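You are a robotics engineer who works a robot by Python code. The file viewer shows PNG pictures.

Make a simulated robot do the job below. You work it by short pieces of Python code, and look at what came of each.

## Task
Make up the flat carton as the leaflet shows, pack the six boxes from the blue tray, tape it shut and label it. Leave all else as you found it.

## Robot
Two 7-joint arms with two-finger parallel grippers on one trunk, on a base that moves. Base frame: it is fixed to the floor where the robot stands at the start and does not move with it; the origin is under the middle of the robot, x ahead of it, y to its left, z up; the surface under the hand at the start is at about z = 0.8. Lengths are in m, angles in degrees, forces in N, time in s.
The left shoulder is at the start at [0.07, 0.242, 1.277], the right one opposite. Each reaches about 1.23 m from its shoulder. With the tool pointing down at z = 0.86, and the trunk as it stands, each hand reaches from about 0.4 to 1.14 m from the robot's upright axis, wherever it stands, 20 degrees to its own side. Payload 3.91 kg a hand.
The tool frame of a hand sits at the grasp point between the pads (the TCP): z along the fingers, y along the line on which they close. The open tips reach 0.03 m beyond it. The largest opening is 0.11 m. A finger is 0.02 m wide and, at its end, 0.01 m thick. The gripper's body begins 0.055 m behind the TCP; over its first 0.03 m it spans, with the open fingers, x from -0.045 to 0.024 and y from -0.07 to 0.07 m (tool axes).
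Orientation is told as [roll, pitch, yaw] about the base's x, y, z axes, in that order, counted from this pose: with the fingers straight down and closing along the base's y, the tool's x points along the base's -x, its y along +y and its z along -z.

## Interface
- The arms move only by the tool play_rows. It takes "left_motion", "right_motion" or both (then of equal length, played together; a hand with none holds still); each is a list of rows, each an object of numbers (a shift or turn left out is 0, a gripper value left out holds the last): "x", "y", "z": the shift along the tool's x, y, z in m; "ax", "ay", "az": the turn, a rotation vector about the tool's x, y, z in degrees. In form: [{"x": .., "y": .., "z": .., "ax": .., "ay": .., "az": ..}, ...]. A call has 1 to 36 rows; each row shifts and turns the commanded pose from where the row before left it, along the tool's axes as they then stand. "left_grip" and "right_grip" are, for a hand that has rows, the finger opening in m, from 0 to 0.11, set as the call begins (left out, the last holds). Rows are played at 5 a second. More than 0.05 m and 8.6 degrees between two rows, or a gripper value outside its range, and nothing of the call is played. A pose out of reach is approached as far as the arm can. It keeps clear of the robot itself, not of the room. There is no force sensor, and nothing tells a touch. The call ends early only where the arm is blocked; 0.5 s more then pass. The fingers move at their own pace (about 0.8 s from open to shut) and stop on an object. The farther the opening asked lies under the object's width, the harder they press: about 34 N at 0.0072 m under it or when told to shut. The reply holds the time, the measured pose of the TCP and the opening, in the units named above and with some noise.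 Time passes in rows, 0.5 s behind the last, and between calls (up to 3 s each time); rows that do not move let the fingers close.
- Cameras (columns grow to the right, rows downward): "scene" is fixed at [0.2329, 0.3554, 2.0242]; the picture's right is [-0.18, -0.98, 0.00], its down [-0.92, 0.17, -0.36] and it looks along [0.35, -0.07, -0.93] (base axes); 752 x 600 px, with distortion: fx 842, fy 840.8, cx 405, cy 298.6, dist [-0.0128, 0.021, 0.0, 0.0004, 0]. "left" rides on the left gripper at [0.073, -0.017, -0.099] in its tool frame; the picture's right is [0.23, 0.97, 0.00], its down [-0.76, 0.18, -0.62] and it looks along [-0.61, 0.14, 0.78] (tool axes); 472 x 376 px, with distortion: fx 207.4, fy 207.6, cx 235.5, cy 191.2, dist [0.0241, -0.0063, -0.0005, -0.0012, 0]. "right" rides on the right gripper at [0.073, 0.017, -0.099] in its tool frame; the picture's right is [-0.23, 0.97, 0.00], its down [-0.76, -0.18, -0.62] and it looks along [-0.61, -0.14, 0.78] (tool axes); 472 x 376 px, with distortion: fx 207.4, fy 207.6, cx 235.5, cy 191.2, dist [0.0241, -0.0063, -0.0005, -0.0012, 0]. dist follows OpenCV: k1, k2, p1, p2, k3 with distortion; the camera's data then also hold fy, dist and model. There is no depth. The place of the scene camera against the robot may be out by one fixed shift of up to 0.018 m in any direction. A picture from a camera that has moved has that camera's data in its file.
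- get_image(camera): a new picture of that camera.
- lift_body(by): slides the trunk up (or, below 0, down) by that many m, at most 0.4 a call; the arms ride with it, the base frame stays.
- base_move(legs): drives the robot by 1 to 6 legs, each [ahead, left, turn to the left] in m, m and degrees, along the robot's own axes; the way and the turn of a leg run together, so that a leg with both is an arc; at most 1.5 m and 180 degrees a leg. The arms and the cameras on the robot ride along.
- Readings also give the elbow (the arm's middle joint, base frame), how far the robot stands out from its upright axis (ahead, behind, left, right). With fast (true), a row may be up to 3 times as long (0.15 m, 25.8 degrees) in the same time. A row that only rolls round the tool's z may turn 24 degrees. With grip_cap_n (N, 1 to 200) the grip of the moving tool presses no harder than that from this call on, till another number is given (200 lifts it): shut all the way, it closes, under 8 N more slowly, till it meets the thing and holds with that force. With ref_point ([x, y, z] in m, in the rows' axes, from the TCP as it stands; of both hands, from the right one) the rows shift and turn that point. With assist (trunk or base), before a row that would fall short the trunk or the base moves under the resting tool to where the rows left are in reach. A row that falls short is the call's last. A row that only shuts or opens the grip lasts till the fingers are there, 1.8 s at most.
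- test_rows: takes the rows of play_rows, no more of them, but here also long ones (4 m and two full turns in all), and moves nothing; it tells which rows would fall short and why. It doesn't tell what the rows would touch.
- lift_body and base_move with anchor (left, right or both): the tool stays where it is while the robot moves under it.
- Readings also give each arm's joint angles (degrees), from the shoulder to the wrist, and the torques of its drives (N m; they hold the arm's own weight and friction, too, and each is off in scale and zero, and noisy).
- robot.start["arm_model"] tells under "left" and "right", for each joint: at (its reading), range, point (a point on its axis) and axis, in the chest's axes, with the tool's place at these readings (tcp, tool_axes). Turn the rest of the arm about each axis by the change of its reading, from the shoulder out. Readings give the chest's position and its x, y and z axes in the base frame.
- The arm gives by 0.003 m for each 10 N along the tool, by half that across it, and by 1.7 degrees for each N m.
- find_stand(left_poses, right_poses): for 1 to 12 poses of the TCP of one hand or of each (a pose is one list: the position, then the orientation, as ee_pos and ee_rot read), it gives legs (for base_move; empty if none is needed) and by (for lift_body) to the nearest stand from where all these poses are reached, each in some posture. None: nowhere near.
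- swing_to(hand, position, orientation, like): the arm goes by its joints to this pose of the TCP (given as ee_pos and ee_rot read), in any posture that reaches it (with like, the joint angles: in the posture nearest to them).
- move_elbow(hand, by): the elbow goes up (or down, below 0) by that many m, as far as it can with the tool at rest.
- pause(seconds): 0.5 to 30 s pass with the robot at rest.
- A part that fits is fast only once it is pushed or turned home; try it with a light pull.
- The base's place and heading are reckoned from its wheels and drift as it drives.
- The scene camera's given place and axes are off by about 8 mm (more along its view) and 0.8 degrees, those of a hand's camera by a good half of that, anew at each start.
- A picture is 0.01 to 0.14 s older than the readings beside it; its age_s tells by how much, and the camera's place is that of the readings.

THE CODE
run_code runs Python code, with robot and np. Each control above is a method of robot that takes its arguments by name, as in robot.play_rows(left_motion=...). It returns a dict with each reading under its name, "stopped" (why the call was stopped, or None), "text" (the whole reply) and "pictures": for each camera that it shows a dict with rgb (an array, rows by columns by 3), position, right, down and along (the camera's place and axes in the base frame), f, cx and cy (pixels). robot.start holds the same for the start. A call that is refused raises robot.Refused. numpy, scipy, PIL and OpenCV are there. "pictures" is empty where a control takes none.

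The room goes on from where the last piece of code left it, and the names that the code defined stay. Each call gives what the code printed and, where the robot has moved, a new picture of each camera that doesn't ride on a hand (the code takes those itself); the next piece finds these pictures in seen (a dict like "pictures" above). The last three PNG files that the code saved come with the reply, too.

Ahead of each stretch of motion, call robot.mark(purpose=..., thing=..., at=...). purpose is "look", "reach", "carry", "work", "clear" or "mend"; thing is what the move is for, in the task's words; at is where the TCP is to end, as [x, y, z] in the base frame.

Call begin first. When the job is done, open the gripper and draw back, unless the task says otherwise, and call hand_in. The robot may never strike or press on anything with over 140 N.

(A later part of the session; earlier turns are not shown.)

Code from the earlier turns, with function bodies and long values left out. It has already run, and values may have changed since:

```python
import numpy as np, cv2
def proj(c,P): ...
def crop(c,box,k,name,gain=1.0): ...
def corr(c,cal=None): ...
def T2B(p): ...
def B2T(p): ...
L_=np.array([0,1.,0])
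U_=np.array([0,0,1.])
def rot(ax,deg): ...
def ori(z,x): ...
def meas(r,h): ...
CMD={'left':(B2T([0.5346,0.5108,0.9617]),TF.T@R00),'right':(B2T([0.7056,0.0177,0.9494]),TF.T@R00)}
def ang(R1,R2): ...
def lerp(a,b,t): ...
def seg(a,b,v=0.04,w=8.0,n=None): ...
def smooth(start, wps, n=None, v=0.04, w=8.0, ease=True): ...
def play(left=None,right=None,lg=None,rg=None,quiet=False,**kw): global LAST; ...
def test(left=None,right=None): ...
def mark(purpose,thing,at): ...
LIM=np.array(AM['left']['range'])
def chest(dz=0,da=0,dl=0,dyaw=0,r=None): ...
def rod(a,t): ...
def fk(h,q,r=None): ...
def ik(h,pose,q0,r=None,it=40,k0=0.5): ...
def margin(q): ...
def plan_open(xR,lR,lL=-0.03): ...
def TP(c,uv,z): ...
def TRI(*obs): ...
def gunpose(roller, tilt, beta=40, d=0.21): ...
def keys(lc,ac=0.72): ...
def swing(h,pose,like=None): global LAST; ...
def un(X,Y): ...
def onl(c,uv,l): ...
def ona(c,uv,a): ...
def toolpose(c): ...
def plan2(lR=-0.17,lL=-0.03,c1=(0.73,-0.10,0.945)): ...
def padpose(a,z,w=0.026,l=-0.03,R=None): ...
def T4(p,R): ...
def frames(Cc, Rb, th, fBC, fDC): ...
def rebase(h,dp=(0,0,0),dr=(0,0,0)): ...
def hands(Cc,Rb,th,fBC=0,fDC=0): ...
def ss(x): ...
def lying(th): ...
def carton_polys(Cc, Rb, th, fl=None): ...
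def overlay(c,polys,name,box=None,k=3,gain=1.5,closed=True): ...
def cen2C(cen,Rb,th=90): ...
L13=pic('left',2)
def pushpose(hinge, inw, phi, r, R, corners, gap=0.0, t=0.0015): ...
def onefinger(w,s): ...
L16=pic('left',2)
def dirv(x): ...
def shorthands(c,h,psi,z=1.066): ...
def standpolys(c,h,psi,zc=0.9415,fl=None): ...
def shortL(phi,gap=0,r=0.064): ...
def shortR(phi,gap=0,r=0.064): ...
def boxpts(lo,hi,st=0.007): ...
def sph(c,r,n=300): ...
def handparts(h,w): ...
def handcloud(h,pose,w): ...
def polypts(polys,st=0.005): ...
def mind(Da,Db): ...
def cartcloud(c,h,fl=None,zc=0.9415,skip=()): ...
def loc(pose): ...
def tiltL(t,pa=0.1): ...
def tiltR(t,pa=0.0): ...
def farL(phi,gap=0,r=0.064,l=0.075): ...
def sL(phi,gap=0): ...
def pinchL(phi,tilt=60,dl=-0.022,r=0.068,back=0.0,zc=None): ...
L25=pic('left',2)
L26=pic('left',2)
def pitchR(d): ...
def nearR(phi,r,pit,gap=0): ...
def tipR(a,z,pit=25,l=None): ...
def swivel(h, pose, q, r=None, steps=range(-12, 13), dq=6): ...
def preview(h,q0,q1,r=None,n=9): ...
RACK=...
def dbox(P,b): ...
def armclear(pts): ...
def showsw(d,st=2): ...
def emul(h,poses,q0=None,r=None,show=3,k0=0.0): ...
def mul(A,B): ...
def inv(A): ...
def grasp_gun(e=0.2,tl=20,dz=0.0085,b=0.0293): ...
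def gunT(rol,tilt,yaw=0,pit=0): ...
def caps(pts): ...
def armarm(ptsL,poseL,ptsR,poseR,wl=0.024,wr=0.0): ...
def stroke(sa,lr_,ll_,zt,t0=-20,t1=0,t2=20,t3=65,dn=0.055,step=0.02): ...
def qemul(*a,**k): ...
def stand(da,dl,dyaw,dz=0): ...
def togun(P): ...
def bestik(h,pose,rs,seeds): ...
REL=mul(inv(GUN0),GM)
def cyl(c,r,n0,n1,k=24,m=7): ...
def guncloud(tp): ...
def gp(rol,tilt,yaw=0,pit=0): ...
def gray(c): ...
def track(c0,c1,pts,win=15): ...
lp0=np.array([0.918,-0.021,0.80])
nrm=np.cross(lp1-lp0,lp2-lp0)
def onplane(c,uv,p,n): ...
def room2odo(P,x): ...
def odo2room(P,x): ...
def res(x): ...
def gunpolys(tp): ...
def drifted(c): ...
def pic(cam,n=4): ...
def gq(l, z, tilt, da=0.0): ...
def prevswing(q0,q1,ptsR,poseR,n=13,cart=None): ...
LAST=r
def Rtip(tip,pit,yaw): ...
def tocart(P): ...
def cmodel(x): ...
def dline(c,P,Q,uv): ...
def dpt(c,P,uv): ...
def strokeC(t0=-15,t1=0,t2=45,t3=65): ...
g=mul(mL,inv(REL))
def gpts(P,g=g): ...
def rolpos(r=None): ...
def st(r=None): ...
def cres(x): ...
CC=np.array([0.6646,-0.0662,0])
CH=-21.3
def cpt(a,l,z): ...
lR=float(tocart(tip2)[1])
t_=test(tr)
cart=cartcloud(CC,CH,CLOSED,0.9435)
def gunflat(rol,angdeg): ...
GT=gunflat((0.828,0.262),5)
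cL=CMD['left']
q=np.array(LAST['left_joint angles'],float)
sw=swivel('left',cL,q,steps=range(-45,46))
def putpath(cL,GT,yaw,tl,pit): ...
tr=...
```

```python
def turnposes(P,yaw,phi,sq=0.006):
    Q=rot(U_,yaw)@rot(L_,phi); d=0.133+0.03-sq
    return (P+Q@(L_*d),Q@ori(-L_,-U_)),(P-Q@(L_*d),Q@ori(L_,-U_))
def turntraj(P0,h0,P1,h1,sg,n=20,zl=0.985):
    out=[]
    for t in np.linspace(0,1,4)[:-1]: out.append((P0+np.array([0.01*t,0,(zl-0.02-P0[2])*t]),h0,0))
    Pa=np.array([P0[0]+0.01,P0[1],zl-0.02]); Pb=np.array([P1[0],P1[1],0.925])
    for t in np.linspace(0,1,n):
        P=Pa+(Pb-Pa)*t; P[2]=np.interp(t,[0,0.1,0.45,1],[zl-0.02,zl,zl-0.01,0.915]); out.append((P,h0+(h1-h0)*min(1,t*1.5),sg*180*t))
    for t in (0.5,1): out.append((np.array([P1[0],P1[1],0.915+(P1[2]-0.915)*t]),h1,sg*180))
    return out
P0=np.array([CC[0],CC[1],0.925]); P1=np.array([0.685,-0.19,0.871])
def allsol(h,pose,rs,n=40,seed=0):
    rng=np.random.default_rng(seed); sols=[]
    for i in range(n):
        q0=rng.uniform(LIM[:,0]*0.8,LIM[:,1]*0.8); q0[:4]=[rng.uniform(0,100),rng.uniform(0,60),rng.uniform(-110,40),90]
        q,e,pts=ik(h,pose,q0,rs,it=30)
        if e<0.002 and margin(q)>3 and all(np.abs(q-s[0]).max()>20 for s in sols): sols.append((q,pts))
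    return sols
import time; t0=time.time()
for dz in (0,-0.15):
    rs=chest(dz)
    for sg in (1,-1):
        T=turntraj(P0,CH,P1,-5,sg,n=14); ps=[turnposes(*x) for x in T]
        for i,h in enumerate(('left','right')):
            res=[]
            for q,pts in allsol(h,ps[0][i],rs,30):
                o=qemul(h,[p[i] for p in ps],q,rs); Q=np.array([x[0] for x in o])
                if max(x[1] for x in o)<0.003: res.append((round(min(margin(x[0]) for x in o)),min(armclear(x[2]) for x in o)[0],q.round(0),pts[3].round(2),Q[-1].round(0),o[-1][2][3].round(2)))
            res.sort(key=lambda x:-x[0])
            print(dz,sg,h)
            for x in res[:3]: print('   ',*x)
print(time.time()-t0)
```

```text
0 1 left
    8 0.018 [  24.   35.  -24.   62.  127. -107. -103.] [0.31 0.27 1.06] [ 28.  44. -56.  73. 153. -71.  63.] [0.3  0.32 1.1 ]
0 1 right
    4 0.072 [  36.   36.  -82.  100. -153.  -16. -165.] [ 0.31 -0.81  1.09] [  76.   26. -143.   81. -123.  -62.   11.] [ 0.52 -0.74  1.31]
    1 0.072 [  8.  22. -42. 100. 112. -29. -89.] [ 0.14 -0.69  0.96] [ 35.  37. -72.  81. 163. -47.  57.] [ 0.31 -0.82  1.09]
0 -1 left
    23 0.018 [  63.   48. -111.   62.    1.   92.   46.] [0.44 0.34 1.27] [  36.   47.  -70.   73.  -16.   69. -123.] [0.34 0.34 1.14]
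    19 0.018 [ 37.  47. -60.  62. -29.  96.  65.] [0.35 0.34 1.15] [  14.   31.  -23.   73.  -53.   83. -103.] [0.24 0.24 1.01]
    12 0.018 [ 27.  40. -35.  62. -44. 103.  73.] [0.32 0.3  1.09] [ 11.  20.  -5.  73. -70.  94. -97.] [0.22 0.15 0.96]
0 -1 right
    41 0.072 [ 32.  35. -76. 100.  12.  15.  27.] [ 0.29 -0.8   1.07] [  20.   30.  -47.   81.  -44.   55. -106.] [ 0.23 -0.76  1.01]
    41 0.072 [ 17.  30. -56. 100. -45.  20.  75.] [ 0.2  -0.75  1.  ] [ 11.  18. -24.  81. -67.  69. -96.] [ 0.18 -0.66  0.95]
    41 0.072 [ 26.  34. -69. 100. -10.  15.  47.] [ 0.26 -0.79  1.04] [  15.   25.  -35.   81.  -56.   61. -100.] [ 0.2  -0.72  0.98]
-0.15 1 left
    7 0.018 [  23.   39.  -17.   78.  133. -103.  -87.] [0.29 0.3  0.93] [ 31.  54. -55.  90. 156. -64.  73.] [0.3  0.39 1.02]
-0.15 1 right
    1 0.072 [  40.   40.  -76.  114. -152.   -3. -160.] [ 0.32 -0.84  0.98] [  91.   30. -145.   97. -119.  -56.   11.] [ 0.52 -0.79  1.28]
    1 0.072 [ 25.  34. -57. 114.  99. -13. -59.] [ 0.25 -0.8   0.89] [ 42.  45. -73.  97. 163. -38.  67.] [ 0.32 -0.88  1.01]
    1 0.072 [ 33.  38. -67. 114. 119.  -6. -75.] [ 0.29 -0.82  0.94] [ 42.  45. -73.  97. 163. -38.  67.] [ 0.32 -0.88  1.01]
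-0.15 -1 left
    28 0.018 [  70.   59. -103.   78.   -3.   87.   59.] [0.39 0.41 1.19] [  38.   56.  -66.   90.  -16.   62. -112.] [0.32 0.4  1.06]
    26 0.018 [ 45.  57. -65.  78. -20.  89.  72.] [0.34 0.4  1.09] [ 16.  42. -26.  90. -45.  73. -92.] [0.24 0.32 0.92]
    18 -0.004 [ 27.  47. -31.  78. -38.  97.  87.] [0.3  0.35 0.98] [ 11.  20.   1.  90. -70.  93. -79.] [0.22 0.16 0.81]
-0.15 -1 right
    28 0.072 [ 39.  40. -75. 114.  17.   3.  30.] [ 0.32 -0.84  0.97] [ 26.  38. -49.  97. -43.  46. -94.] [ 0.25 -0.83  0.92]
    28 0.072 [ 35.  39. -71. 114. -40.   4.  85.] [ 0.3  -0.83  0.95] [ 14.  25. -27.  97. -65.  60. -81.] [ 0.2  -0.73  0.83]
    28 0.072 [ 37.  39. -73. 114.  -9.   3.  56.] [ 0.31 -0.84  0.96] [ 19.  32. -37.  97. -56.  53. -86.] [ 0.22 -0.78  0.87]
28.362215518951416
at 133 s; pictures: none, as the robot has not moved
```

```python
TABLE=((0.546,-0.42,0.72),(1.17,0.77,0.8005))
def leafd(P):
    n=nrm/np.linalg.norm(nrm)*np.sign(-nrm[0]); P=P[(P[:,1]>-0.06)&(P[:,1]<0.43)&(P[:,2]<1.09)]
    return ((P-lp0)@n).min() if len(P) else 1
def prev2(h,q0,q1,obst,w=0.02,gun=False,n=11):
    p0=fk(h,q0)[0]; p1=fk(h,q1)[0]; dev=0; zmin=9
    for t in np.linspace(0,1,n):
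        p,R,pts,_=fk(h,np.array(q0)+(np.array(q1)-q0)*t); c=handcloud(h,(p,R),w)
        if gun: c.update(guncloud((p,R)))
        al=np.vstack(list(c.values())); u=np.clip((p-p0)@(p1-p0)/((p1-p0)@(p1-p0)),0,1); dev=max(dev,np.linalg.norm(p-p0-u*(p1-p0))); zmin=min(zmin,p[2])
        print(p.round(2),'z',R[:,2].round(1),'elb',pts[3].round(2),armclear(pts)[0],'table %.3f tray %.3f leaf %.3f'%(dbox(al,TABLE).min(),dbox(al,RACK['tray']).min(),leafd(al)),mind(c,obst)[0])
    print('dev %.3f sink %.3f'%(dev,min(p0[2],p1[2])-zmin))
preGT=(GT[0]+np.array([-0.01,-0.005,0.075]),GT[1])
q1,e,pts=ik('left',preGT,[64,50,-110,50,-38,70,62],k0=0); print(q1.round(0),e)
prev2('left',q,q1,cart,gun=True)
o=emul('left',seg(preGT,GT,n=3),q1,show=1)
```

```text
[  74.   56. -114.   44.  -46.   63.   71.] 2.1209122724360293e-15
[ 0.6  -0.37  1.08] z [ 0.3 -1.   0. ] elb [0.44 0.29 1.2 ] 0.221 table 0.173 tray 0.463 leaf 1.000 (32, 'wrist', 'ADup')
[ 0.66 -0.33  1.04] z [ 0.3 -0.9  0. ] elb [0.44 0.3  1.21] 0.189 table 0.139 tray 0.411 leaf 1.000 (1, 'wrist', 'ADup')
[ 0.72 -0.27  1.02] z [ 0.4 -0.9  0. ] elb [0.44 0.31 1.23] 0.163 table 0.112 tray 0.354 leaf 0.299 (1, 'body', 'BCup')
[ 0.76 -0.21  0.99] z [ 0.4 -0.9 -0. ] elb [0.44 0.32 1.24] 0.144 table 0.091 tray 0.291 leaf 0.236 (1, 'body', 'BC')
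[ 0.8  -0.15  0.97] z [ 0.3 -0.9 -0.1] elb [0.44 0.33 1.26] 0.132 table 0.075 tray 0.226 leaf 0.151 (0, 'body', 'BCup')
[ 0.83 -0.07  0.95] z [ 0.3 -0.9 -0.2] elb [0.44 0.34 1.27] 0.129 table 0.056 tray 0.162 leaf 0.074 (0, 'wrist', 'BC')
[0.85 0.01 0.93] z [ 0.2 -0.9 -0.3] elb [0.44 0.35 1.29] 0.111 table 0.039 tray 0.112 leaf 0.058 (12, 'body', 'AB')
[0.86 0.11 0.91] z [ 0.2 -0.8 -0.5] elb [0.43 0.36 1.3 ] 0.102 table 0.029 tray 0.049 leaf 0.055 (15, 'roller', 'BC')
[0.86 0.22 0.9 ] z [ 0.2 -0.7 -0.7] elb [0.43 0.37 1.32] 0.126 table 0.030 tray 0.052 leaf 0.055 (4, 'roller', 'AB')
[0.85 0.33 0.9 ] z [ 0.1 -0.6 -0.8] elb [0.42 0.38 1.33] 0.156 table 0.047 tray 0.046 leaf 0.053 (98, 'roller', 'AB')
[0.83 0.46 0.91] z [ 0.  -0.3 -0.9] elb [0.41 0.39 1.35] 0.12 table 0.075 tray 0.031 leaf 0.069 (213, 'roller', 'AB')
dev 0.152 sink 0.017
0 [  71.   53. -113.   39.  -44.   63.   68.] err 0.000 m 34 elb [0.43 0.37 1.32] (np.float64(0.13), 'upright')
1 [  67.   50. -112.   33.  -42.   64.   66.] err 0.000 m 31 elb [0.44 0.35 1.3 ] (np.float64(0.143), 'upright')
2 [  64.   46. -110.   24.  -40.   66.   62.] err 0.000 m 22 elb [0.45 0.32 1.27] (np.float64(0.12), 'tray')
left min clearance (np.float64(0.12), 'tray') at 2 min margin 22 max err 0.000
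at 133 s; pictures: none, as the robot has not moved
```

```python
def qnow(h): return np.array(LAST[h+'_joint angles'],float)
prev2('left',qnow('left'),q1,cart,gun=True)
# right hand: lift off, then swing to the right end
P0=np.array([CC[0],CC[1],0.925])
preL,preR=turnposes(P0+np.array([0,0,0.01]),CH,0,sq=-0.035)
viaR=Rtip(cpt(-0.115,-0.03,1.045),25,CH+10)
o=emul('right',smooth(CMD['right'],[Rtip(cpt(-0.065,lR-0.012,1.02),25,CH),viaR]),show=0); qv=o[-1][0]
for seed in ([17,30,-56,100,-45,20,75],[26,34,-69,100,-10,15,47]):
    qR1,e,pts=ik('right',preR,seed,k0=0); print(qR1.round(0),e)
    prev2('right',qv,qR1,cart,w=0.08)
```

```text
[0.74 0.21 1.11] z [ 0.8 -0.6 -0.2] elb [0.2 0.5 1.4] 0.054 table 0.134 tray 0.190 leaf 0.231 (19, 'roller', 'AB')
[0.78 0.25 1.06] z [ 0.8 -0.4 -0.4] elb [0.23 0.5  1.39] 0.058 table 0.086 tray 0.137 leaf 0.195 (63, 'roll', 'AB')
[0.8  0.3  1.01] z [ 0.8 -0.3 -0.5] elb [0.25 0.49 1.38] 0.065 table 0.045 tray 0.078 leaf 0.171 (102, 'roller', 'AB')
[0.81 0.34 0.97] z [ 0.7 -0.2 -0.7] elb [0.27 0.48 1.38] 0.073 table 0.013 tray 0.024 leaf 0.155 (138, 'roller', 'AB')
[0.82 0.37 0.94] z [ 0.6 -0.2 -0.8] elb [0.29 0.47 1.37] 0.083 table 0.000 tray 0.000 leaf 0.127 (165, 'roller', 'AB')
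[0.82 0.4  0.91] z [ 0.5 -0.1 -0.9] elb [0.31 0.46 1.36] 0.094 table 0.000 tray 0.000 leaf 0.104 (184, 'roller', 'AB')
[0.82 0.42 0.9 ] z [ 0.4 -0.1 -0.9] elb [0.33 0.45 1.36] 0.106 table 0.000 tray 0.000 leaf 0.089 (195, 'roller', 'AB')
[0.82 0.44 0.89] z [ 0.3 -0.1 -1. ] elb [0.36 0.43 1.35] 0.109 table 0.000 tray 0.000 leaf 0.079 (200, 'roller', 'AB')
[0.82 0.45 0.89] z [ 0.2 -0.2 -1. ] elb [0.38 0.42 1.35] 0.109 table 0.008 tray 0.000 leaf 0.073 (202, 'roller', 'AB')
[0.82 0.46 0.9 ] z [ 0.1 -0.3 -1. ] elb [0.4  0.4  1.35] 0.113 table 0.037 tray 0.000 leaf 0.070 (206, 'roller', 'AB')
[0.83 0.46 0.91] z [ 0.  -0.3 -0.9] elb [0.41 0.39 1.35] 0.12 table 0.075 tray 0.031 leaf 0.069 (213, 'roller', 'AB')
dev 0.034 sink 0.026
right min clearance (np.float64(0.243), 'table') at 0 min margin 12 max err 0.000
[ 15.  33. -54. 103. -44.  21.  75.] 5.291605469733773e-16
[ 0.52 -0.05  1.07] z [ 0.9 -0.2 -0.4] elb [ 0.27 -0.47  0.96] 0.257 table 0.244 tray 0.342 leaf 0.436 (52, 'fing', 'AD')
[ 0.56 -0.06  1.05] z [ 0.9 -0.1 -0.4] elb [ 0.26 -0.5   0.96] 0.257 table 0.214 tray 0.344 leaf 0.405 (20, 'fing', 'ADup')
[ 0.58 -0.07  1.03] z [ 1.   0.1 -0.3] elb [ 0.26 -0.54  0.96] 0.25 table 0.187 tray 0.354 leaf 0.380 (1, 'fing', 'ADup')
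[ 0.61 -0.08  1.02] z [ 1.   0.2 -0.2] elb [ 0.25 -0.57  0.96] 0.23 table 0.165 tray 0.364 leaf 0.360 (1, 'body', 'AD')
[ 0.62 -0.09  1.  ] z [ 0.9  0.3 -0.2] elb [ 0.24 -0.6   0.96] 0.203 table 0.148 tray 0.375 leaf 0.349 (1, 'body', 'AD')
[ 0.63 -0.11  0.99] z [ 0.9  0.4 -0.1] elb [ 0.23 -0.63  0.96] 0.174 table 0.134 tray 0.372 leaf 1.000 (0, 'body', 'DCup')
[ 0.63 -0.13  0.98] z [ 0.8  0.6 -0.1] elb [ 0.22 -0.67  0.97] 0.149 table 0.115 tray 0.376 leaf 1.000 (0, 'body', 'DC')
[ 0.63 -0.15  0.96] z [ 0.7  0.7 -0. ] elb [ 0.21 -0.7   0.98] 0.127 table 0.082 tray 0.389 leaf 1.000 (1, 'body', 'DC')
[ 0.62 -0.18  0.95] z [ 0.6  0.8 -0. ] elb [ 0.2  -0.73  0.99] 0.109 table 0.056 tray 0.413 leaf 1.000 (0, 'fing', 'DC')
[ 0.61 -0.21  0.94] z [ 0.5  0.9 -0. ] elb [ 0.19 -0.76  1.  ] 0.094 table 0.039 tray 0.446 leaf 1.000 (2, 'fing', 'DC')
[ 0.59 -0.25  0.94] z [ 0.4  0.9 -0. ] elb [ 0.18 -0.79  1.01] 0.084 table 0.034 tray 0.487 leaf 1.000 (37, 'fing', 'DC')
dev 0.084 sink 0.000
[ 25.  38. -68. 103. -10.  16.  47.] 1.0001295545283608e-15
[ 0.52 -0.05  1.07] z [ 0.9 -0.2 -0.4] elb [ 0.27 -0.47  0.96] 0.257 table 0.244 tray 0.342 leaf 0.436 (52, 'fing', 'AD')
[ 0.55 -0.05  1.04] z [ 0.9 -0.  -0.4] elb [ 0.27 -0.51  0.96] 0.254 table 0.205 tray 0.330 leaf 0.406 (11, 'fing', 'ADup')
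[ 0.57 -0.05  1.01] z [ 0.9  0.1 -0.4] elb [ 0.27 -0.55  0.96] 0.247 table 0.168 tray 0.326 leaf 0.382 (1, 'fing', 'AD')
[ 0.59 -0.06  0.99] z [ 0.9  0.3 -0.4] elb [ 0.27 -0.58  0.97] 0.229 table 0.135 tray 0.328 leaf 0.359 (1, 'body', 'AD')
[ 0.6  -0.07  0.96] z [ 0.9  0.4 -0.3] elb [ 0.27 -0.62  0.97] 0.2 table 0.108 tray 0.339 leaf 0.339 (1, 'body', 'AD')
[ 0.6  -0.09  0.95] z [ 0.8  0.5 -0.3] elb [ 0.27 -0.66  0.98] 0.171 table 0.090 tray 0.353 leaf 0.331 (1, 'body', 'AD')
[ 0.61 -0.11  0.93] z [ 0.7  0.6 -0.3] elb [ 0.26 -0.69  0.99] 0.146 table 0.077 tray 0.360 leaf 1.000 (0, 'body', 'AD')
[ 0.61 -0.14  0.92] z [ 0.6  0.7 -0.2] elb [ 0.26 -0.72  1.01] 0.124 table 0.067 tray 0.376 leaf 1.000 (1, 'body', 'DC')
[ 0.6  -0.17  0.92] z [ 0.5  0.8 -0.2] elb [ 0.25 -0.76  1.02] 0.107 table 0.043 tray 0.402 leaf 1.000 (1, 'fing', 'DC')
[ 0.6  -0.21  0.93] z [ 0.5  0.9 -0.1] elb [ 0.25 -0.79  1.04] 0.093 table 0.031 tray 0.440 leaf 1.000 (1, 'fing', 'DC')
[ 0.59 -0.25  0.94] z [ 0.4  0.9 -0. ] elb [ 0.24 -0.82  1.06] 0.084 table 0.034 tray 0.487 leaf 1.000 (37, 'fing', 'DC')
dev 0.092 sink 0.013
at 133 s; pictures: none, as the robot has not moved
```

```python
for v,f in (((0.80,0.40,1.07),0.8),):
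    viaL=(np.array(v),lerp(CMD['left'],GT,f)[1])
    q1,e,pts=ik('left',viaL,[74,66,-110,75,-50,50,65],k0=0); print(q1.round(0),e)
    prev2('left',qnow('left'),q1,cart,gun=True)
    trL=smooth(viaL,[(GT[0]+np.array([-0.006,-0.004,0.085]),lerp(viaL,GT,0.95)[1]),(GT[0]+np.array([0,0,0.004]),GT[1])],v=0.035,w=6); o=emul('left',trL,q1,show=2)
    for ps in trL:
        al=np.vstack(list(guncloud(ps).values())); print('   table %.3f tray %.3f leaf %.3f'%(dbox(al,TABLE).min(),dbox(al,RACK['tray']).min(),leafd(al)))
viaR2=(np.array([0.50,-0.30,1.02]),rot(U_,25)@pitchR(15))
trR=smooth(CMD['right'],[Rtip(cpt(-0.07,lR-0.015,1.025),25,CH),Rtip(cpt(-0.12,-0.08,1.03),20,0),viaR2],v=0.045); print(len(trR))
o=emul('right',trR,show=3); qv=o[-1][0]
print([mind(handcloud('right',p,0.0),cart)[0][0] for p in trR])
qR1,e,pts=ik('right',preR,[17,30,-56,100,-45,20,75],k0=0); prev2('right',qv,qR1,cart,w=0.08)
```

```text
[  89.   74. -113.   79.  -66.   50.   78.] 3.197994187681213e-15
[0.74 0.21 1.11] z [ 0.8 -0.6 -0.2] elb [0.2 0.5 1.4] 0.054 table 0.134 tray 0.190 leaf 0.231 (19, 'roller', 'AB')
[0.77 0.23 1.09] z [ 0.8 -0.5 -0.3] elb [0.21 0.5  1.4 ] 0.056 table 0.121 tray 0.167 leaf 0.217 (44, 'roller', 'AB')
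[0.78 0.26 1.08] z [ 0.8 -0.4 -0.4] elb [0.22 0.5  1.4 ] 0.058 table 0.110 tray 0.147 leaf 0.207 (66, 'roller', 'AB')
[0.79 0.29 1.06] z [ 0.8 -0.3 -0.5] elb [0.23 0.5  1.41] 0.061 table 0.104 tray 0.126 leaf 0.203 (84, 'roller', 'AB')
[0.8  0.31 1.05] z [ 0.7 -0.3 -0.6] elb [0.24 0.49 1.41] 0.064 table 0.103 tray 0.110 leaf 0.202 (99, 'roller', 'AB')
[0.81 0.34 1.05] z [ 0.7 -0.2 -0.7] elb [0.25 0.49 1.41] 0.067 table 0.106 tray 0.101 leaf 0.196 (111, 'roller', 'AB')
[0.81 0.35 1.04] z [ 0.6 -0.2 -0.8] elb [0.26 0.49 1.41] 0.071 table 0.115 tray 0.099 leaf 0.187 (120, 'roller', 'AB')
[0.81 0.37 1.04] z [ 0.5 -0.2 -0.8] elb [0.26 0.49 1.42] 0.075 table 0.129 tray 0.105 leaf 0.181 (127, 'roller', 'AB')
[0.81 0.38 1.05] z [ 0.4 -0.2 -0.9] elb [0.27 0.48 1.42] 0.08 table 0.148 tray 0.118 leaf 0.180 (133, 'roller', 'AB')
[0.8  0.39 1.06] z [ 0.4 -0.2 -0.9] elb [0.28 0.48 1.43] 0.083 table 0.173 tray 0.137 leaf 0.182 (141, 'roller', 'AB')
[0.8  0.4  1.07] z [ 0.3 -0.3 -0.9] elb [0.29 0.48 1.44] 0.084 table 0.204 tray 0.163 leaf 0.187 (150, 'roller', 'AB')
dev 0.040 sink 0.025
0 [  88.   72. -113.   76.  -64.   51.   78.] err 0.000 m 34 elb [0.3  0.47 1.43] (np.float64(0.086), 'beam_hi')
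2 [  82.   65. -114.   63.  -56.   55.   75.] err 0.000 m 33 elb [0.35 0.44 1.4 ] (np.float64(0.094), 'upright')
4 [  74.   57. -113.   46.  -48.   62.   71.] err 0.000 m 34 elb [0.41 0.4  1.35] (np.float64(0.115), 'upright')
6 [  66.   49. -110.   31.  -42.   65.   65.] err 0.000 m 29 elb [0.44 0.34 1.29] (np.float64(0.139), 'tray')
7 [  64.   46. -109.   26.  -41.   66.   63.] err 0.000 m 24 elb [0.45 0.33 1.27] (np.float64(0.124), 'tray')
left min clearance (np.float64(0.086), 'beam_hi') at 0 min margin 24 max err 0.000
   table 0.189 tray 0.146 leaf 0.172
   table 0.164 tray 0.118 leaf 0.147
   table 0.138 tray 0.091 leaf 0.122
   table 0.113 tray 0.064 leaf 0.098
   table 0.085 tray 0.040 leaf 0.074
   table 0.053 tray 0.021 leaf 0.053
   table 0.019 tray 0.022 leaf 0.034
   table 0.004 tray 0.024 leaf 0.025
9
0 [  24.   -8.  -71.   96.  -46. -103. -106.] err 0.000 m 12 elb [ 0.29 -0.41  0.98] (np.float64(0.245), 'table')
3 [  23.   10.  -79.  119.  -43.  -92. -112.] err 0.000 m 23 elb [ 0.26 -0.58  0.96] (np.float64(0.274), 'table')
6 [  25.   33.  -80.  130.  -38.  -70. -107.] err 0.000 m 14 elb [ 0.25 -0.78  1.03] (np.float64(0.306), 'table')
8 [  26.   44.  -81.  132.  -38.  -57. -102.] err 0.000 m 12 elb [ 0.23 -0.87  1.09] (np.float64(0.29), 'table')
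right min clearance (np.float64(0.245), 'table') at 0 min margin 12 max err 0.000
[15, 31, 35, 39, 29, 34, 67, 104, 121]
[ 0.5  -0.3   1.02] z [ 0.9  0.4 -0.3] elb [ 0.23 -0.87  1.09] 0.29 table 0.202 tray 0.548 leaf 1.000 (94, 'fing', 'DC')
[ 0.52 -0.28  1.01] z [ 0.8  0.5 -0.2] elb [ 0.22 -0.86  1.08] 0.267 table 0.182 tray 0.531 leaf 1.000 (74, 'fing', 'DC')
[ 0.53 -0.27  1.01] z [ 0.8  0.6 -0.2] elb [ 0.22 -0.85  1.07] 0.244 table 0.164 tray 0.522 leaf 1.000 (63, 'fing', 'DC')
[ 0.54 -0.26  1.  ] z [ 0.8  0.6 -0.2] elb [ 0.22 -0.84  1.06] 0.221 table 0.150 tray 0.518 leaf 1.000 (57, 'fing', 'DC')
[ 0.56 -0.25  0.99] z [ 0.7  0.7 -0.1] elb [ 0.21 -0.83  1.06] 0.2 table 0.138 tray 0.517 leaf 1.000 (52, 'fing', 'DC')
[ 0.57 -0.24  0.99] z [ 0.7  0.7 -0.1] elb [ 0.21 -0.83  1.05] 0.179 table 0.130 tray 0.502 leaf 1.000 (43, 'fing', 'DC')
[ 0.57 -0.24  0.98] z [ 0.6  0.8 -0.1] elb [ 0.2  -0.82  1.04] 0.158 table 0.116 tray 0.487 leaf 1.000 (32, 'fing', 'DC')
[ 0.58 -0.24  0.97] z [ 0.6  0.8 -0.1] elb [ 0.2  -0.81  1.03] 0.139 table 0.089 tray 0.478 leaf 1.000 (25, 'fing', 'DC')
[ 0.59 -0.24  0.96] z [ 0.5  0.9 -0. ] elb [ 0.19 -0.8   1.03] 0.12 table 0.063 tray 0.477 leaf 1.000 (24, 'fing', 'DC')
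[ 0.59 -0.24  0.95] z [ 0.4  0.9 -0. ] elb [ 0.19 -0.79  1.02] 0.102 table 0.044 tray 0.480 leaf 1.000 (28, 'fing', 'DC')
[ 0.59 -0.25  0.94] z [ 0.4  0.9 -0. ] elb [ 0.18 -0.79  1.01] 0.084 table 0.034 tray 0.487 leaf 1.000 (37, 'fing', 'DC')
dev 0.031 sink 0.000
at 133 s; pictures: none, as the robot has not moved
```

```python
pt=np.array([[0.2,-0.95,1.05]]); cands=[]
for k,v in list(globals().items()):
    if isinstance(v,dict) and 'rgb' in v and v.get('cam') in ('left','right'):
        c=corr(v); d=(T2B(pt)[0]-c['position']); 
        if d@c['along']>0.3*np.linalg.norm(d):
            uv=proj(c,T2B(pt))[0]
            if 0<uv[0]<472 and 0<uv[1]<260: cands.append(k); print(k,uv.round(0),B2T(c['position']).round(2))
```

```text
at 133 s; pictures: none, as the robot has not moved
```

```python
names=[k for k,v in globals().items() if isinstance(v,dict) and 'rgb' in v and v.get('cam') in ('left','right')]
for k in names:
    c=corr(globals()[k]); al=B2T(c['along']); 
    if al[1]<-0.35 or al[0]<0: print(k,B2T(c['position']).round(2),al.round(2),[proj(c,T2B(np.array([p])))[0].round(0).tolist() for p in ([0.2,-0.95,1.05],[0.2,-0.95,0.5],[0.2,-1.2,0.0])])
```

```text
R2c [ 0.43 -0.32  0.94] [-0.17  0.98  0.14] [[-10000.0, -10000.0], [-10000.0, -10000.0], [-10000.0, -10000.0]]
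L3 [0.36 0.05 0.89] [ 0.77 -0.61 -0.2 ] [[-10000.0, -10000.0], [-8.0, 444.0], [-64.0, 360.0]]
L5 [0.36 0.05 0.89] [ 0.77 -0.61 -0.2 ] [[-10000.0, -10000.0], [-8.0, 444.0], [-63.0, 360.0]]
L6 [0.38 0.04 0.88] [ 0.79 -0.61 -0.07] [[-10000.0, -10000.0], [-33.0, 499.0], [-10000.0, -10000.0]]
L7 [0.43 0.05 0.86] [ 0.79 -0.61 -0.08] [[-10000.0, -10000.0], [-10000.0, -10000.0], [-10000.0, -10000.0]]
L8 [0.43 0.05 0.86] [ 0.79 -0.61 -0.07] [[-10000.0, -10000.0], [-10000.0, -10000.0], [-10000.0, -10000.0]]
L9 [0.44 0.05 0.88] [ 0.77 -0.61 -0.2 ] [[-10000.0, -10000.0], [-42.0, 488.0], [-93.0, 385.0]]
L11 [0.43 0.09 0.93] [ 0.79 -0.61  0.08] [[-10000.0, -10000.0], [-10000.0, -10000.0], [-10000.0, -10000.0]]
L13 [0.78 0.06 1.18] [ 0.15 -0.61 -0.78] [[-35.0, 386.0], [75.0, 238.0], [123.0, 206.0]]
R13 [ 0.8  -0.25  1.17] [-0.6   0.14 -0.79] [[-10000.0, -10000.0], [453.0, 164.0], [428.0, 107.0]]
L16 [0.7  0.16 1.17] [ 0.14 -0.81 -0.56] [[68.0, 287.0], [118.0, 184.0], [149.0, 152.0]]
R16 [ 0.77 -0.28  1.18] [-0.51  0.38 -0.77] [[-10000.0, -10000.0], [592.0, 219.0], [565.0, 139.0]]
R17 [ 0.79 -0.26  1.16] [-0.56  0.27 -0.78] [[-10000.0, -10000.0], [513.0, 119.0], [470.0, 58.0]]
R19 [ 0.77 -0.28  1.18] [-0.47  0.43 -0.78] [[-10000.0, -10000.0], [635.0, 245.0], [605.0, 157.0]]
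R20 [ 0.76 -0.21  1.15] [-0.46  0.42 -0.78] [[-10000.0, -10000.0], [-10000.0, -10000.0], [634.0, 158.0]]
R21 [ 0.76 -0.2   1.12] [-0.46  0.43 -0.78] [[-10000.0, -10000.0], [-10000.0, -10000.0], [-10000.0, -10000.0]]
R22 [ 0.76 -0.21  1.15] [-0.46  0.43 -0.78] [[-10000.0, -10000.0], [-10000.0, -10000.0], [644.0, 160.0]]
L23 [0.67 0.07 1.1 ] [ 0.55 -0.49 -0.67] [[-10000.0, -10000.0], [166.0, -161.0], [227.0, -67.0]]
R23 [ 0.76 -0.11  1.1 ] [-0.6   0.16 -0.79] [[-10000.0, -10000.0], [534.0, 150.0], [480.0, 90.0]]
L24 [0.69 0.07 1.12] [ 0.47 -0.53 -0.7 ] [[-10000.0, -10000.0], [175.0, -102.0], [226.0, -24.0]]
R24 [ 0.76 -0.11  1.1 ] [-0.6   0.16 -0.78] [[-10000.0, -10000.0], [532.0, 149.0], [479.0, 88.0]]
L25 [0.7  0.14 1.21] [-0.05 -0.42 -0.91] [[528.0, 4.0], [372.0, 123.0], [324.0, 142.0]]
L26 [0.82 0.06 1.17] [-0.16 -0.37 -0.91] [[479.0, -89.0], [344.0, 77.0], [297.0, 108.0]]
R26 [ 0.76 -0.11  1.11] [-0.61  0.14 -0.78] [[-10000.0, -10000.0], [519.0, 160.0], [472.0, 99.0]]
L27 [0.63 0.06 1.06] [ 0.85 -0.37 -0.36] [[-10000.0, -10000.0], [-10000.0, -10000.0], [-10000.0, -10000.0]]
R27 [ 0.76 -0.11  1.11] [-0.61  0.13 -0.78] [[-10000.0, -10000.0], [519.0, 160.0], [471.0, 100.0]]
L28 [0.63 0.06 1.05] [ 0.86 -0.37 -0.36] [[-10000.0, -10000.0], [-10000.0, -10000.0], [-10000.0, -10000.0]]
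L30 [0.6  0.12 1.07] [ 0.86 -0.37 -0.36] [[-10000.0, -10000.0], [-10000.0, -10000.0], [-10000.0, -10000.0]]
L31 [0.6  0.12 1.07] [ 0.86 -0.37 -0.36] [[-10000.0, -10000.0], [-10000.0, -10000.0], [-10000.0, -10000.0]]
L32 [0.86 0.63 1.11] [ 0.22 -0.61 -0.76] [[-9.0, 457.0], [62.0, 313.0], [102.0, 262.0]]
L33 [0.89 0.76 0.95] [ 0.26 -0.81 -0.52] [[3.0, 322.0], [57.0, 227.0], [96.0, 184.0]]
L34 [0.9  0.74 0.91] [ 0.26 -0.81 -0.53] [[-5.0, 335.0], [53.0, 234.0], [94.0, 189.0]]
L35 [0.87 0.71 1.02] [ 0.26 -0.75 -0.61] [[30.0, 401.0], [70.0, 283.0], [100.0, 233.0]]
at 133 s; pictures: none, as the robot has not moved
```

```python
fl=lambda l:[[a,l,0] for a in (-0.2,0.6)]
polys=[[[0.2,-0.95,0],[0.2,-0.95,1.05]],fl(-0.95),fl(-1.2)]
overlay(L16,polys,'a.png',None,3,1.4,closed=False); overlay(L25,polys,'b.png',None,3,1.4,closed=False)
```

```text
at 133 s; pictures: a.png, b.png
```

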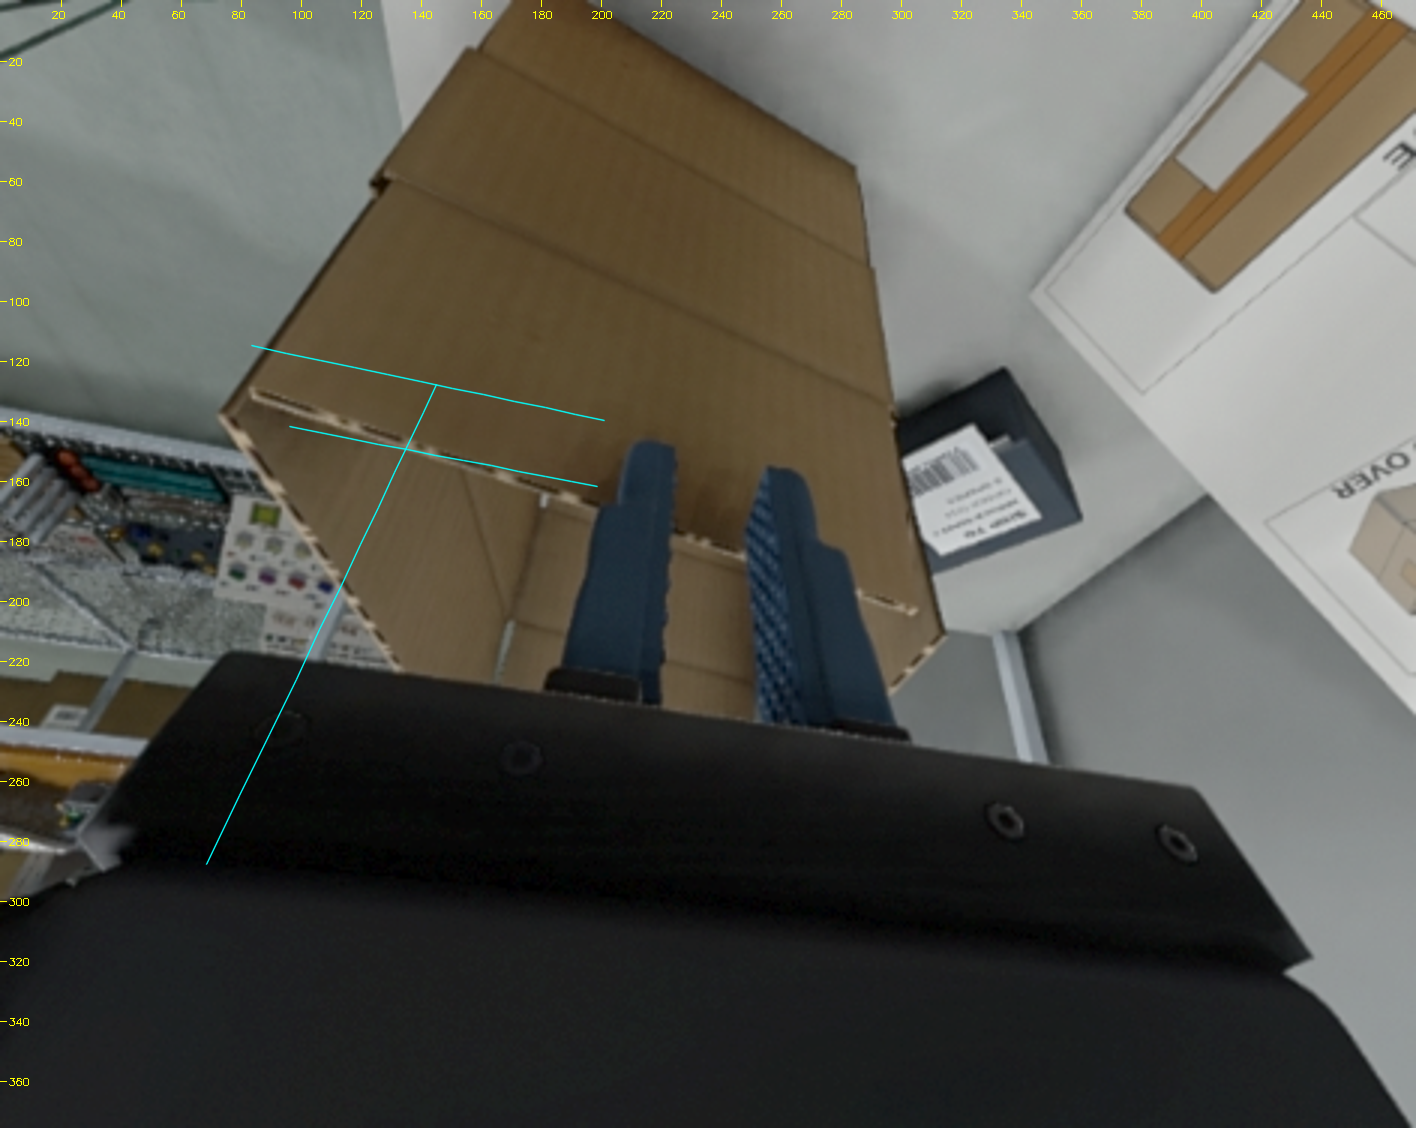

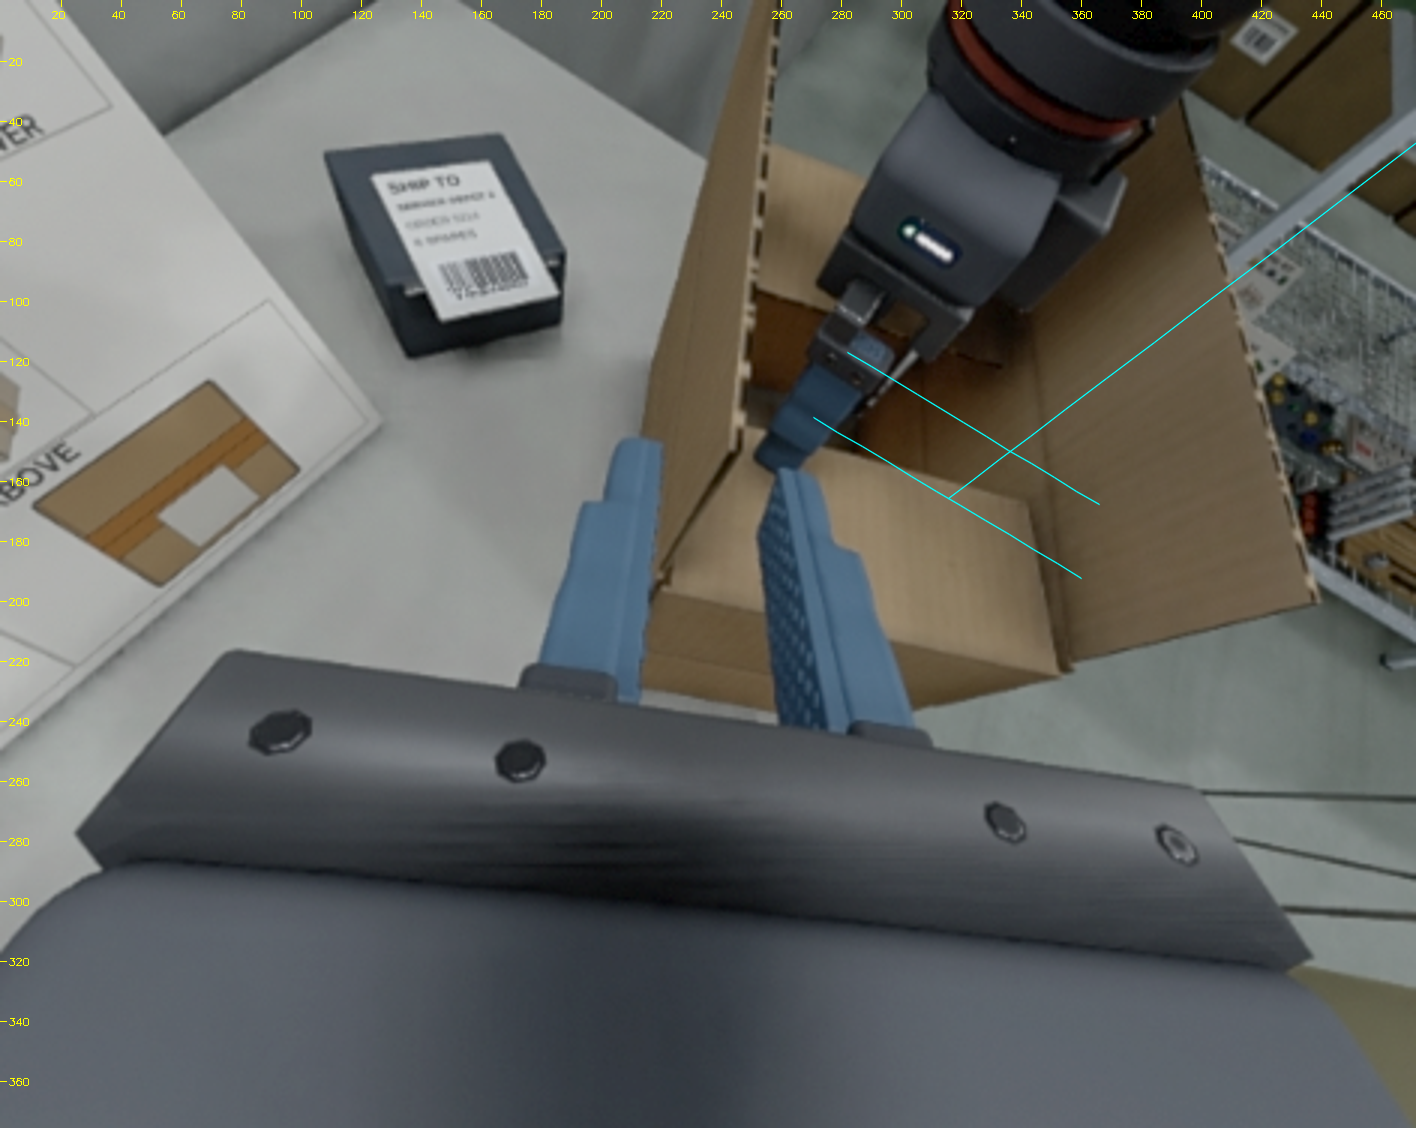

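```python
print('foot',TP(L25,np.array([[461,221.]]),0).round(2))
for z in (0.05,0.1,0.15,0.2): print(z,TP(L25,np.array([[438,190.],[470,212]]),z).round(2).tolist(),TP(L16,np.array([[2,136.],[78,153]]),z).round(2).tolist())
for z in (0.5,0.6,0.7,0.8,0.9): print(z,TP(L25,np.array([[412,85.],[470,40]]),z).round(2).tolist(),TP(L16,np.array([[2,246.],[50,252]]),z).round(2).tolist())
crop(L13,(0,60,200,300),5,'a.png',1.4); crop(L26,(300,0,472,250),5,'b.png',1.4)
```

```text
foot [[-1.14 -1.24  0.  ]]
0.05 [[-0.83, -1.35, 0.05], [-1.15, -1.32, 0.05]] [[-0.85, -1.28, 0.05], [-0.35, -1.32, 0.05]]
0.1 [[-0.77, -1.28, 0.1], [-1.07, -1.26, 0.1]] [[-0.78, -1.22, 0.1], [-0.3, -1.25, 0.1]]
0.15 [[-0.7, -1.22, 0.15], [-0.99, -1.2, 0.15]] [[-0.71, -1.16, 0.15], [-0.25, -1.19, 0.15]]
0.2 [[-0.63, -1.16, 0.2], [-0.91, -1.13, 0.2]] [[-0.64, -1.09, 0.2], [-0.21, -1.12, 0.2]]
0.5 [[-0.0, -1.48, 0.5], [-0.49, -2.59, 0.5]] [[-1.43, -2.69, 0.5], [-0.96, -2.72, 0.5]]
0.6 [[0.1, -1.25, 0.6], [-0.33, -2.2, 0.6]] [[-1.11, -2.27, 0.6], [-0.71, -2.29, 0.6]]
0.7 [[0.2, -1.02, 0.7], [-0.16, -1.82, 0.7]] [[-0.8, -1.85, 0.7], [-0.47, -1.87, 0.7]]
0.8 [[0.3, -0.79, 0.8], [0.01, -1.44, 0.8]] [[-0.48, -1.42, 0.8], [-0.22, -1.44, 0.8]]
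0.9 [[0.39, -0.57, 0.9], [0.18, -1.05, 0.9]] [[-0.17, -1.0, 0.9], [0.03, -1.01, 0.9]]
at 133 s; pictures: a.png, b.png
```

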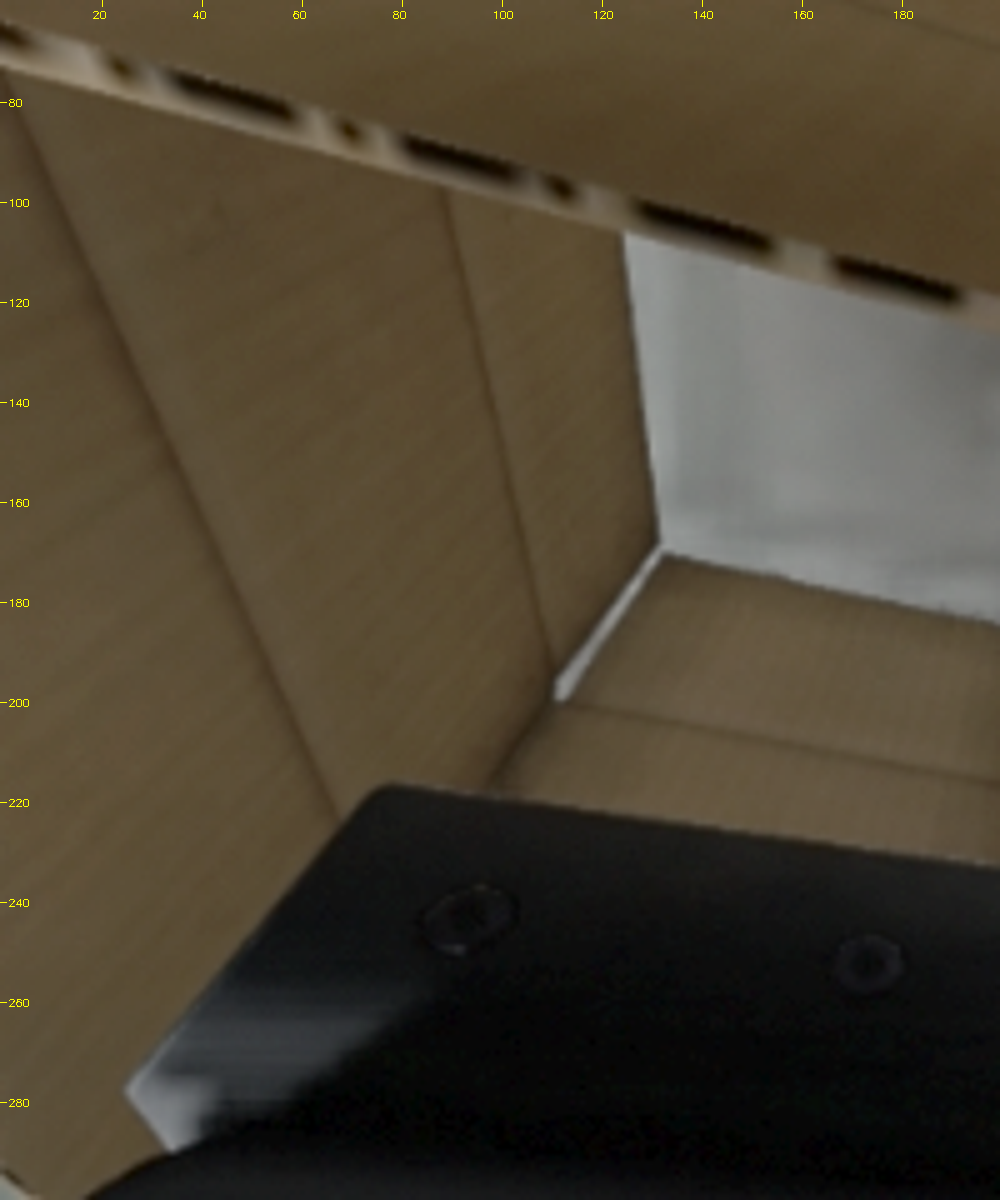

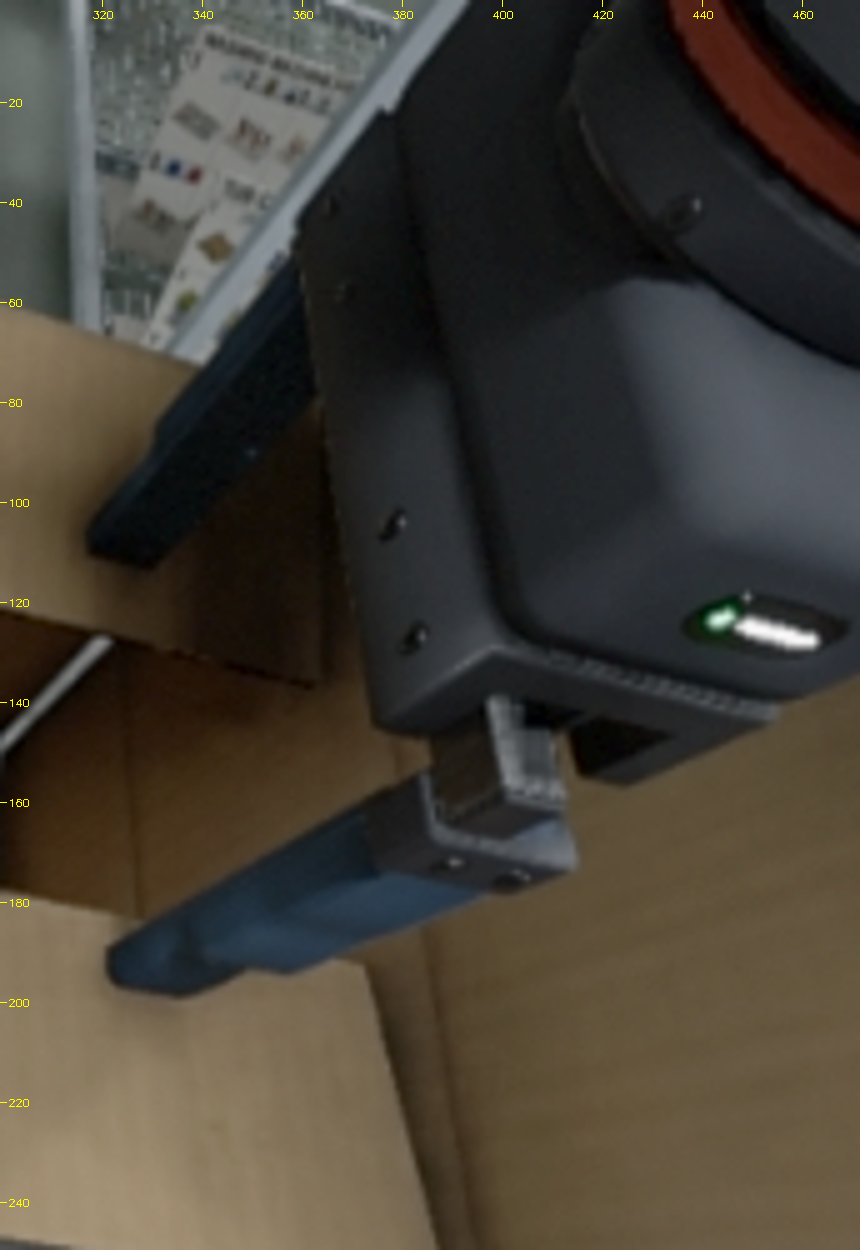

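```python
mark('carry','tape gun',tuple(GT[0]))
r=swing('left',viaL,q1)
o=emul('left',trL,show=0); t_=test(trL,trR)
assert np.abs(qnow('left')-q1).max()<15 and 'every row' in t_['text']
r=play(trL[:-1],trR[:-2])
L50=pic('left',4); S50=pic('scene',4); crop(L50,(0,0,472,376),3,'a.png',1.3)
g=mul(meas(LAST,'left'),inv(REL)); print(g[0], g[1].round(3))
```

```text
Traceback (most recent call last):
  File "code134", line 3, in <module>
    r=swing('left',viaL,q1)
  File "code15", line 9, in swing
    r=robot.swing_to(hand=h,position=[float(x) for x in T2B(pose[0])],orientation=[float(x) for x in R2rpy(TF@pose[1])],**kw); LAST=r
Refused: it found no way there; nothing moved
at 133 s; pictures: scene
```

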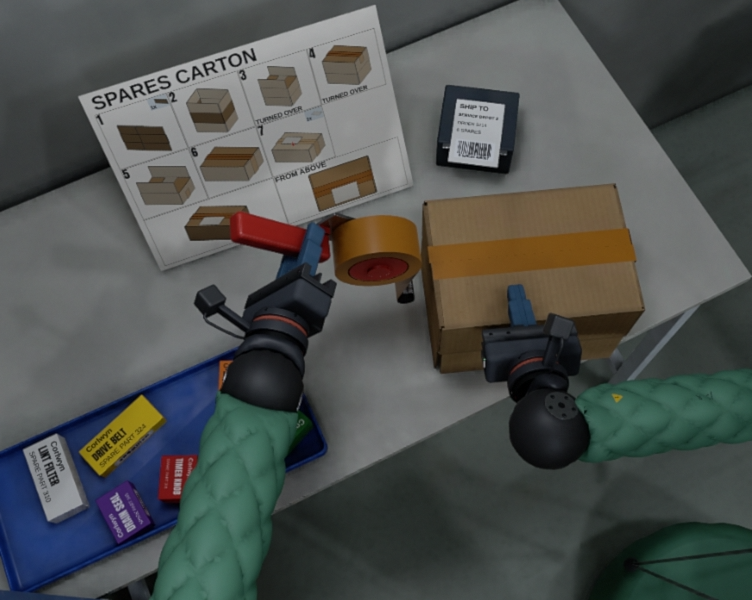

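```python
def jrows(h,q0,q1,end,n):
    # rows along a joint-linear path, blended so that they start at the commanded pose and end at 'end'
    s=CMD[h]; f0=fk(h,q0)[:2]; f1=fk(h,q1)[:2]; out=[]
    for t in np.linspace(0,1,n+1)[1:]:
        p,R=fk(h,np.array(q0)+(np.array(q1)-q0)*t)[:2]
        dR=lerp((np.zeros(3),s[1]@f0[1].T),(np.zeros(3),end[1]@f1[1].T),t)[1]
        out.append((p+(s[0]-f0[0])*(1-t)+(end[0]-f1[0])*t,dR@R))
    return out
tr0=jrows('left',qnow('left'),q1,viaL,12)
print([round(ang(a[1],b[1]),1) for a,b in zip([CMD['left']]+tr0[:-1],tr0)])
o=emul('left',tr0+trL,show=2); t_=test(tr0+trL)
```

```text
[np.float64(7.9), np.float64(7.8), np.float64(7.8), np.float64(7.7), np.float64(7.6), np.float64(7.5), np.float64(7.4), np.float64(7.3), np.float64(7.1), np.float64(7.0), np.float64(6.9), np.float64(6.7)]
0 [  66.   80.  -98.  102. -120.  -11.   68.] err 0.000 m 42 elb [0.22 0.5  1.4 ] (np.float64(0.057), 'beam_hi')
2 [  78.   79. -109.   98. -119.   -1.   80.] err 0.000 m 38 elb [0.24 0.49 1.41] (np.float64(0.065), 'beam_hi')
4 [ 108.   71. -146.   94. -105.   -0.   87.] err 0.018 m 1 elb [0.3  0.47 1.49] (np.float64(0.111), 'beam_hi')
6 [ 169.   77. -146.  123. -116.   -0.  110.] err 0.977 m 1 elb [0.16 0.5  1.59] (np.float64(0.119), 'beam_top')
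8 [ 169.   79. -146.  134. -163.   -7.  161.] err 1.047 m 1 elb [0.16 0.5  1.57] (np.float64(0.132), 'beam_top')
10 [  97.  100.  -93.  125. -163.  -15.  171.] err 0.746 m 1 elb [0.05 0.52 1.45] (np.float64(0.059), 'beam_hi')
12 [ -65.  146.  -27.   77. -123.  -46.  171.] err 0.106 m 1 elb [0.5  0.27 1.61] (np.float64(0.128), 'upright')
14 [ -65.  146.  -30.   68. -120.  -52.  171.] err 0.232 m 1 elb [0.5  0.28 1.61] (np.float64(0.125), 'beam_hi')
16 [ -65.  146.  -32.   61. -121.  -55.  171.] err 0.383 m 1 elb [0.5  0.28 1.61] (np.float64(0.128), 'upright')
18 [ -65.  146.  -30.   58. -120.  -53.  171.] err 0.483 m 1 elb [0.5  0.28 1.61] (np.float64(0.142), 'upright')
19 [ -65.  146.  -30.   57. -120.  -53.  171.] err 0.504 m 1 elb [0.5  0.28 1.61] (np.float64(0.145), 'upright')
left min clearance (np.float64(0.057), 'beam_hi') at 0 min margin 1 max err 1.047
every row is in reach
at 133 s; pictures: scene
```

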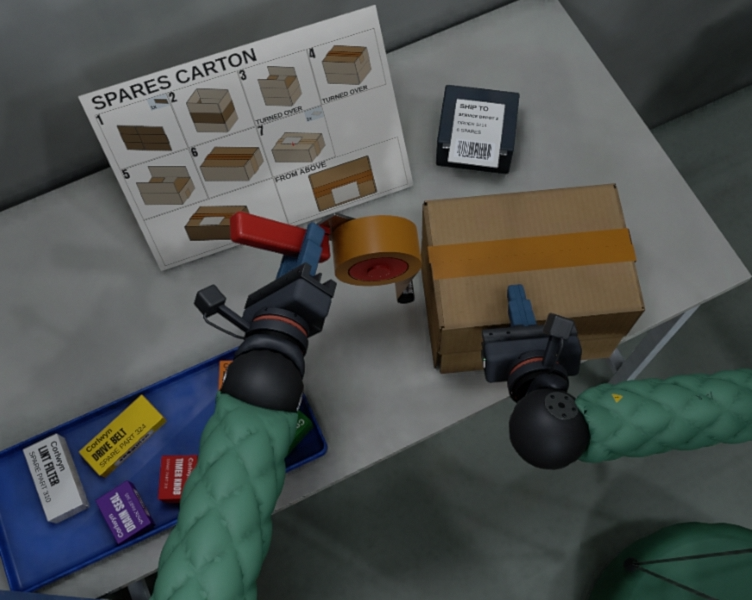

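```python
T=turntraj(P0,CH,P1,-5,-1,n=8); ps=[turnposes(*x) for x in T]
upL=(GT[0]+np.array([-0.012,0.0,0.10]),GT[1]); midL=(np.array([0.76,0.22,0.99]),lerp(GT,preL,0.7)[1])
seq=tr0+[trL[3],GT,upL,midL,preL]+[p[0] for p in ps]; print(len(seq))
t_=test(seq)
tr_b=putpath(CMD['left'],GT,15,46,10)
t_=test(tr_b+[upL,midL,preL]+[p[0] for p in ps])
```

```text
30
every row is in reach
every row is in reach
at 133 s; pictures: scene
```

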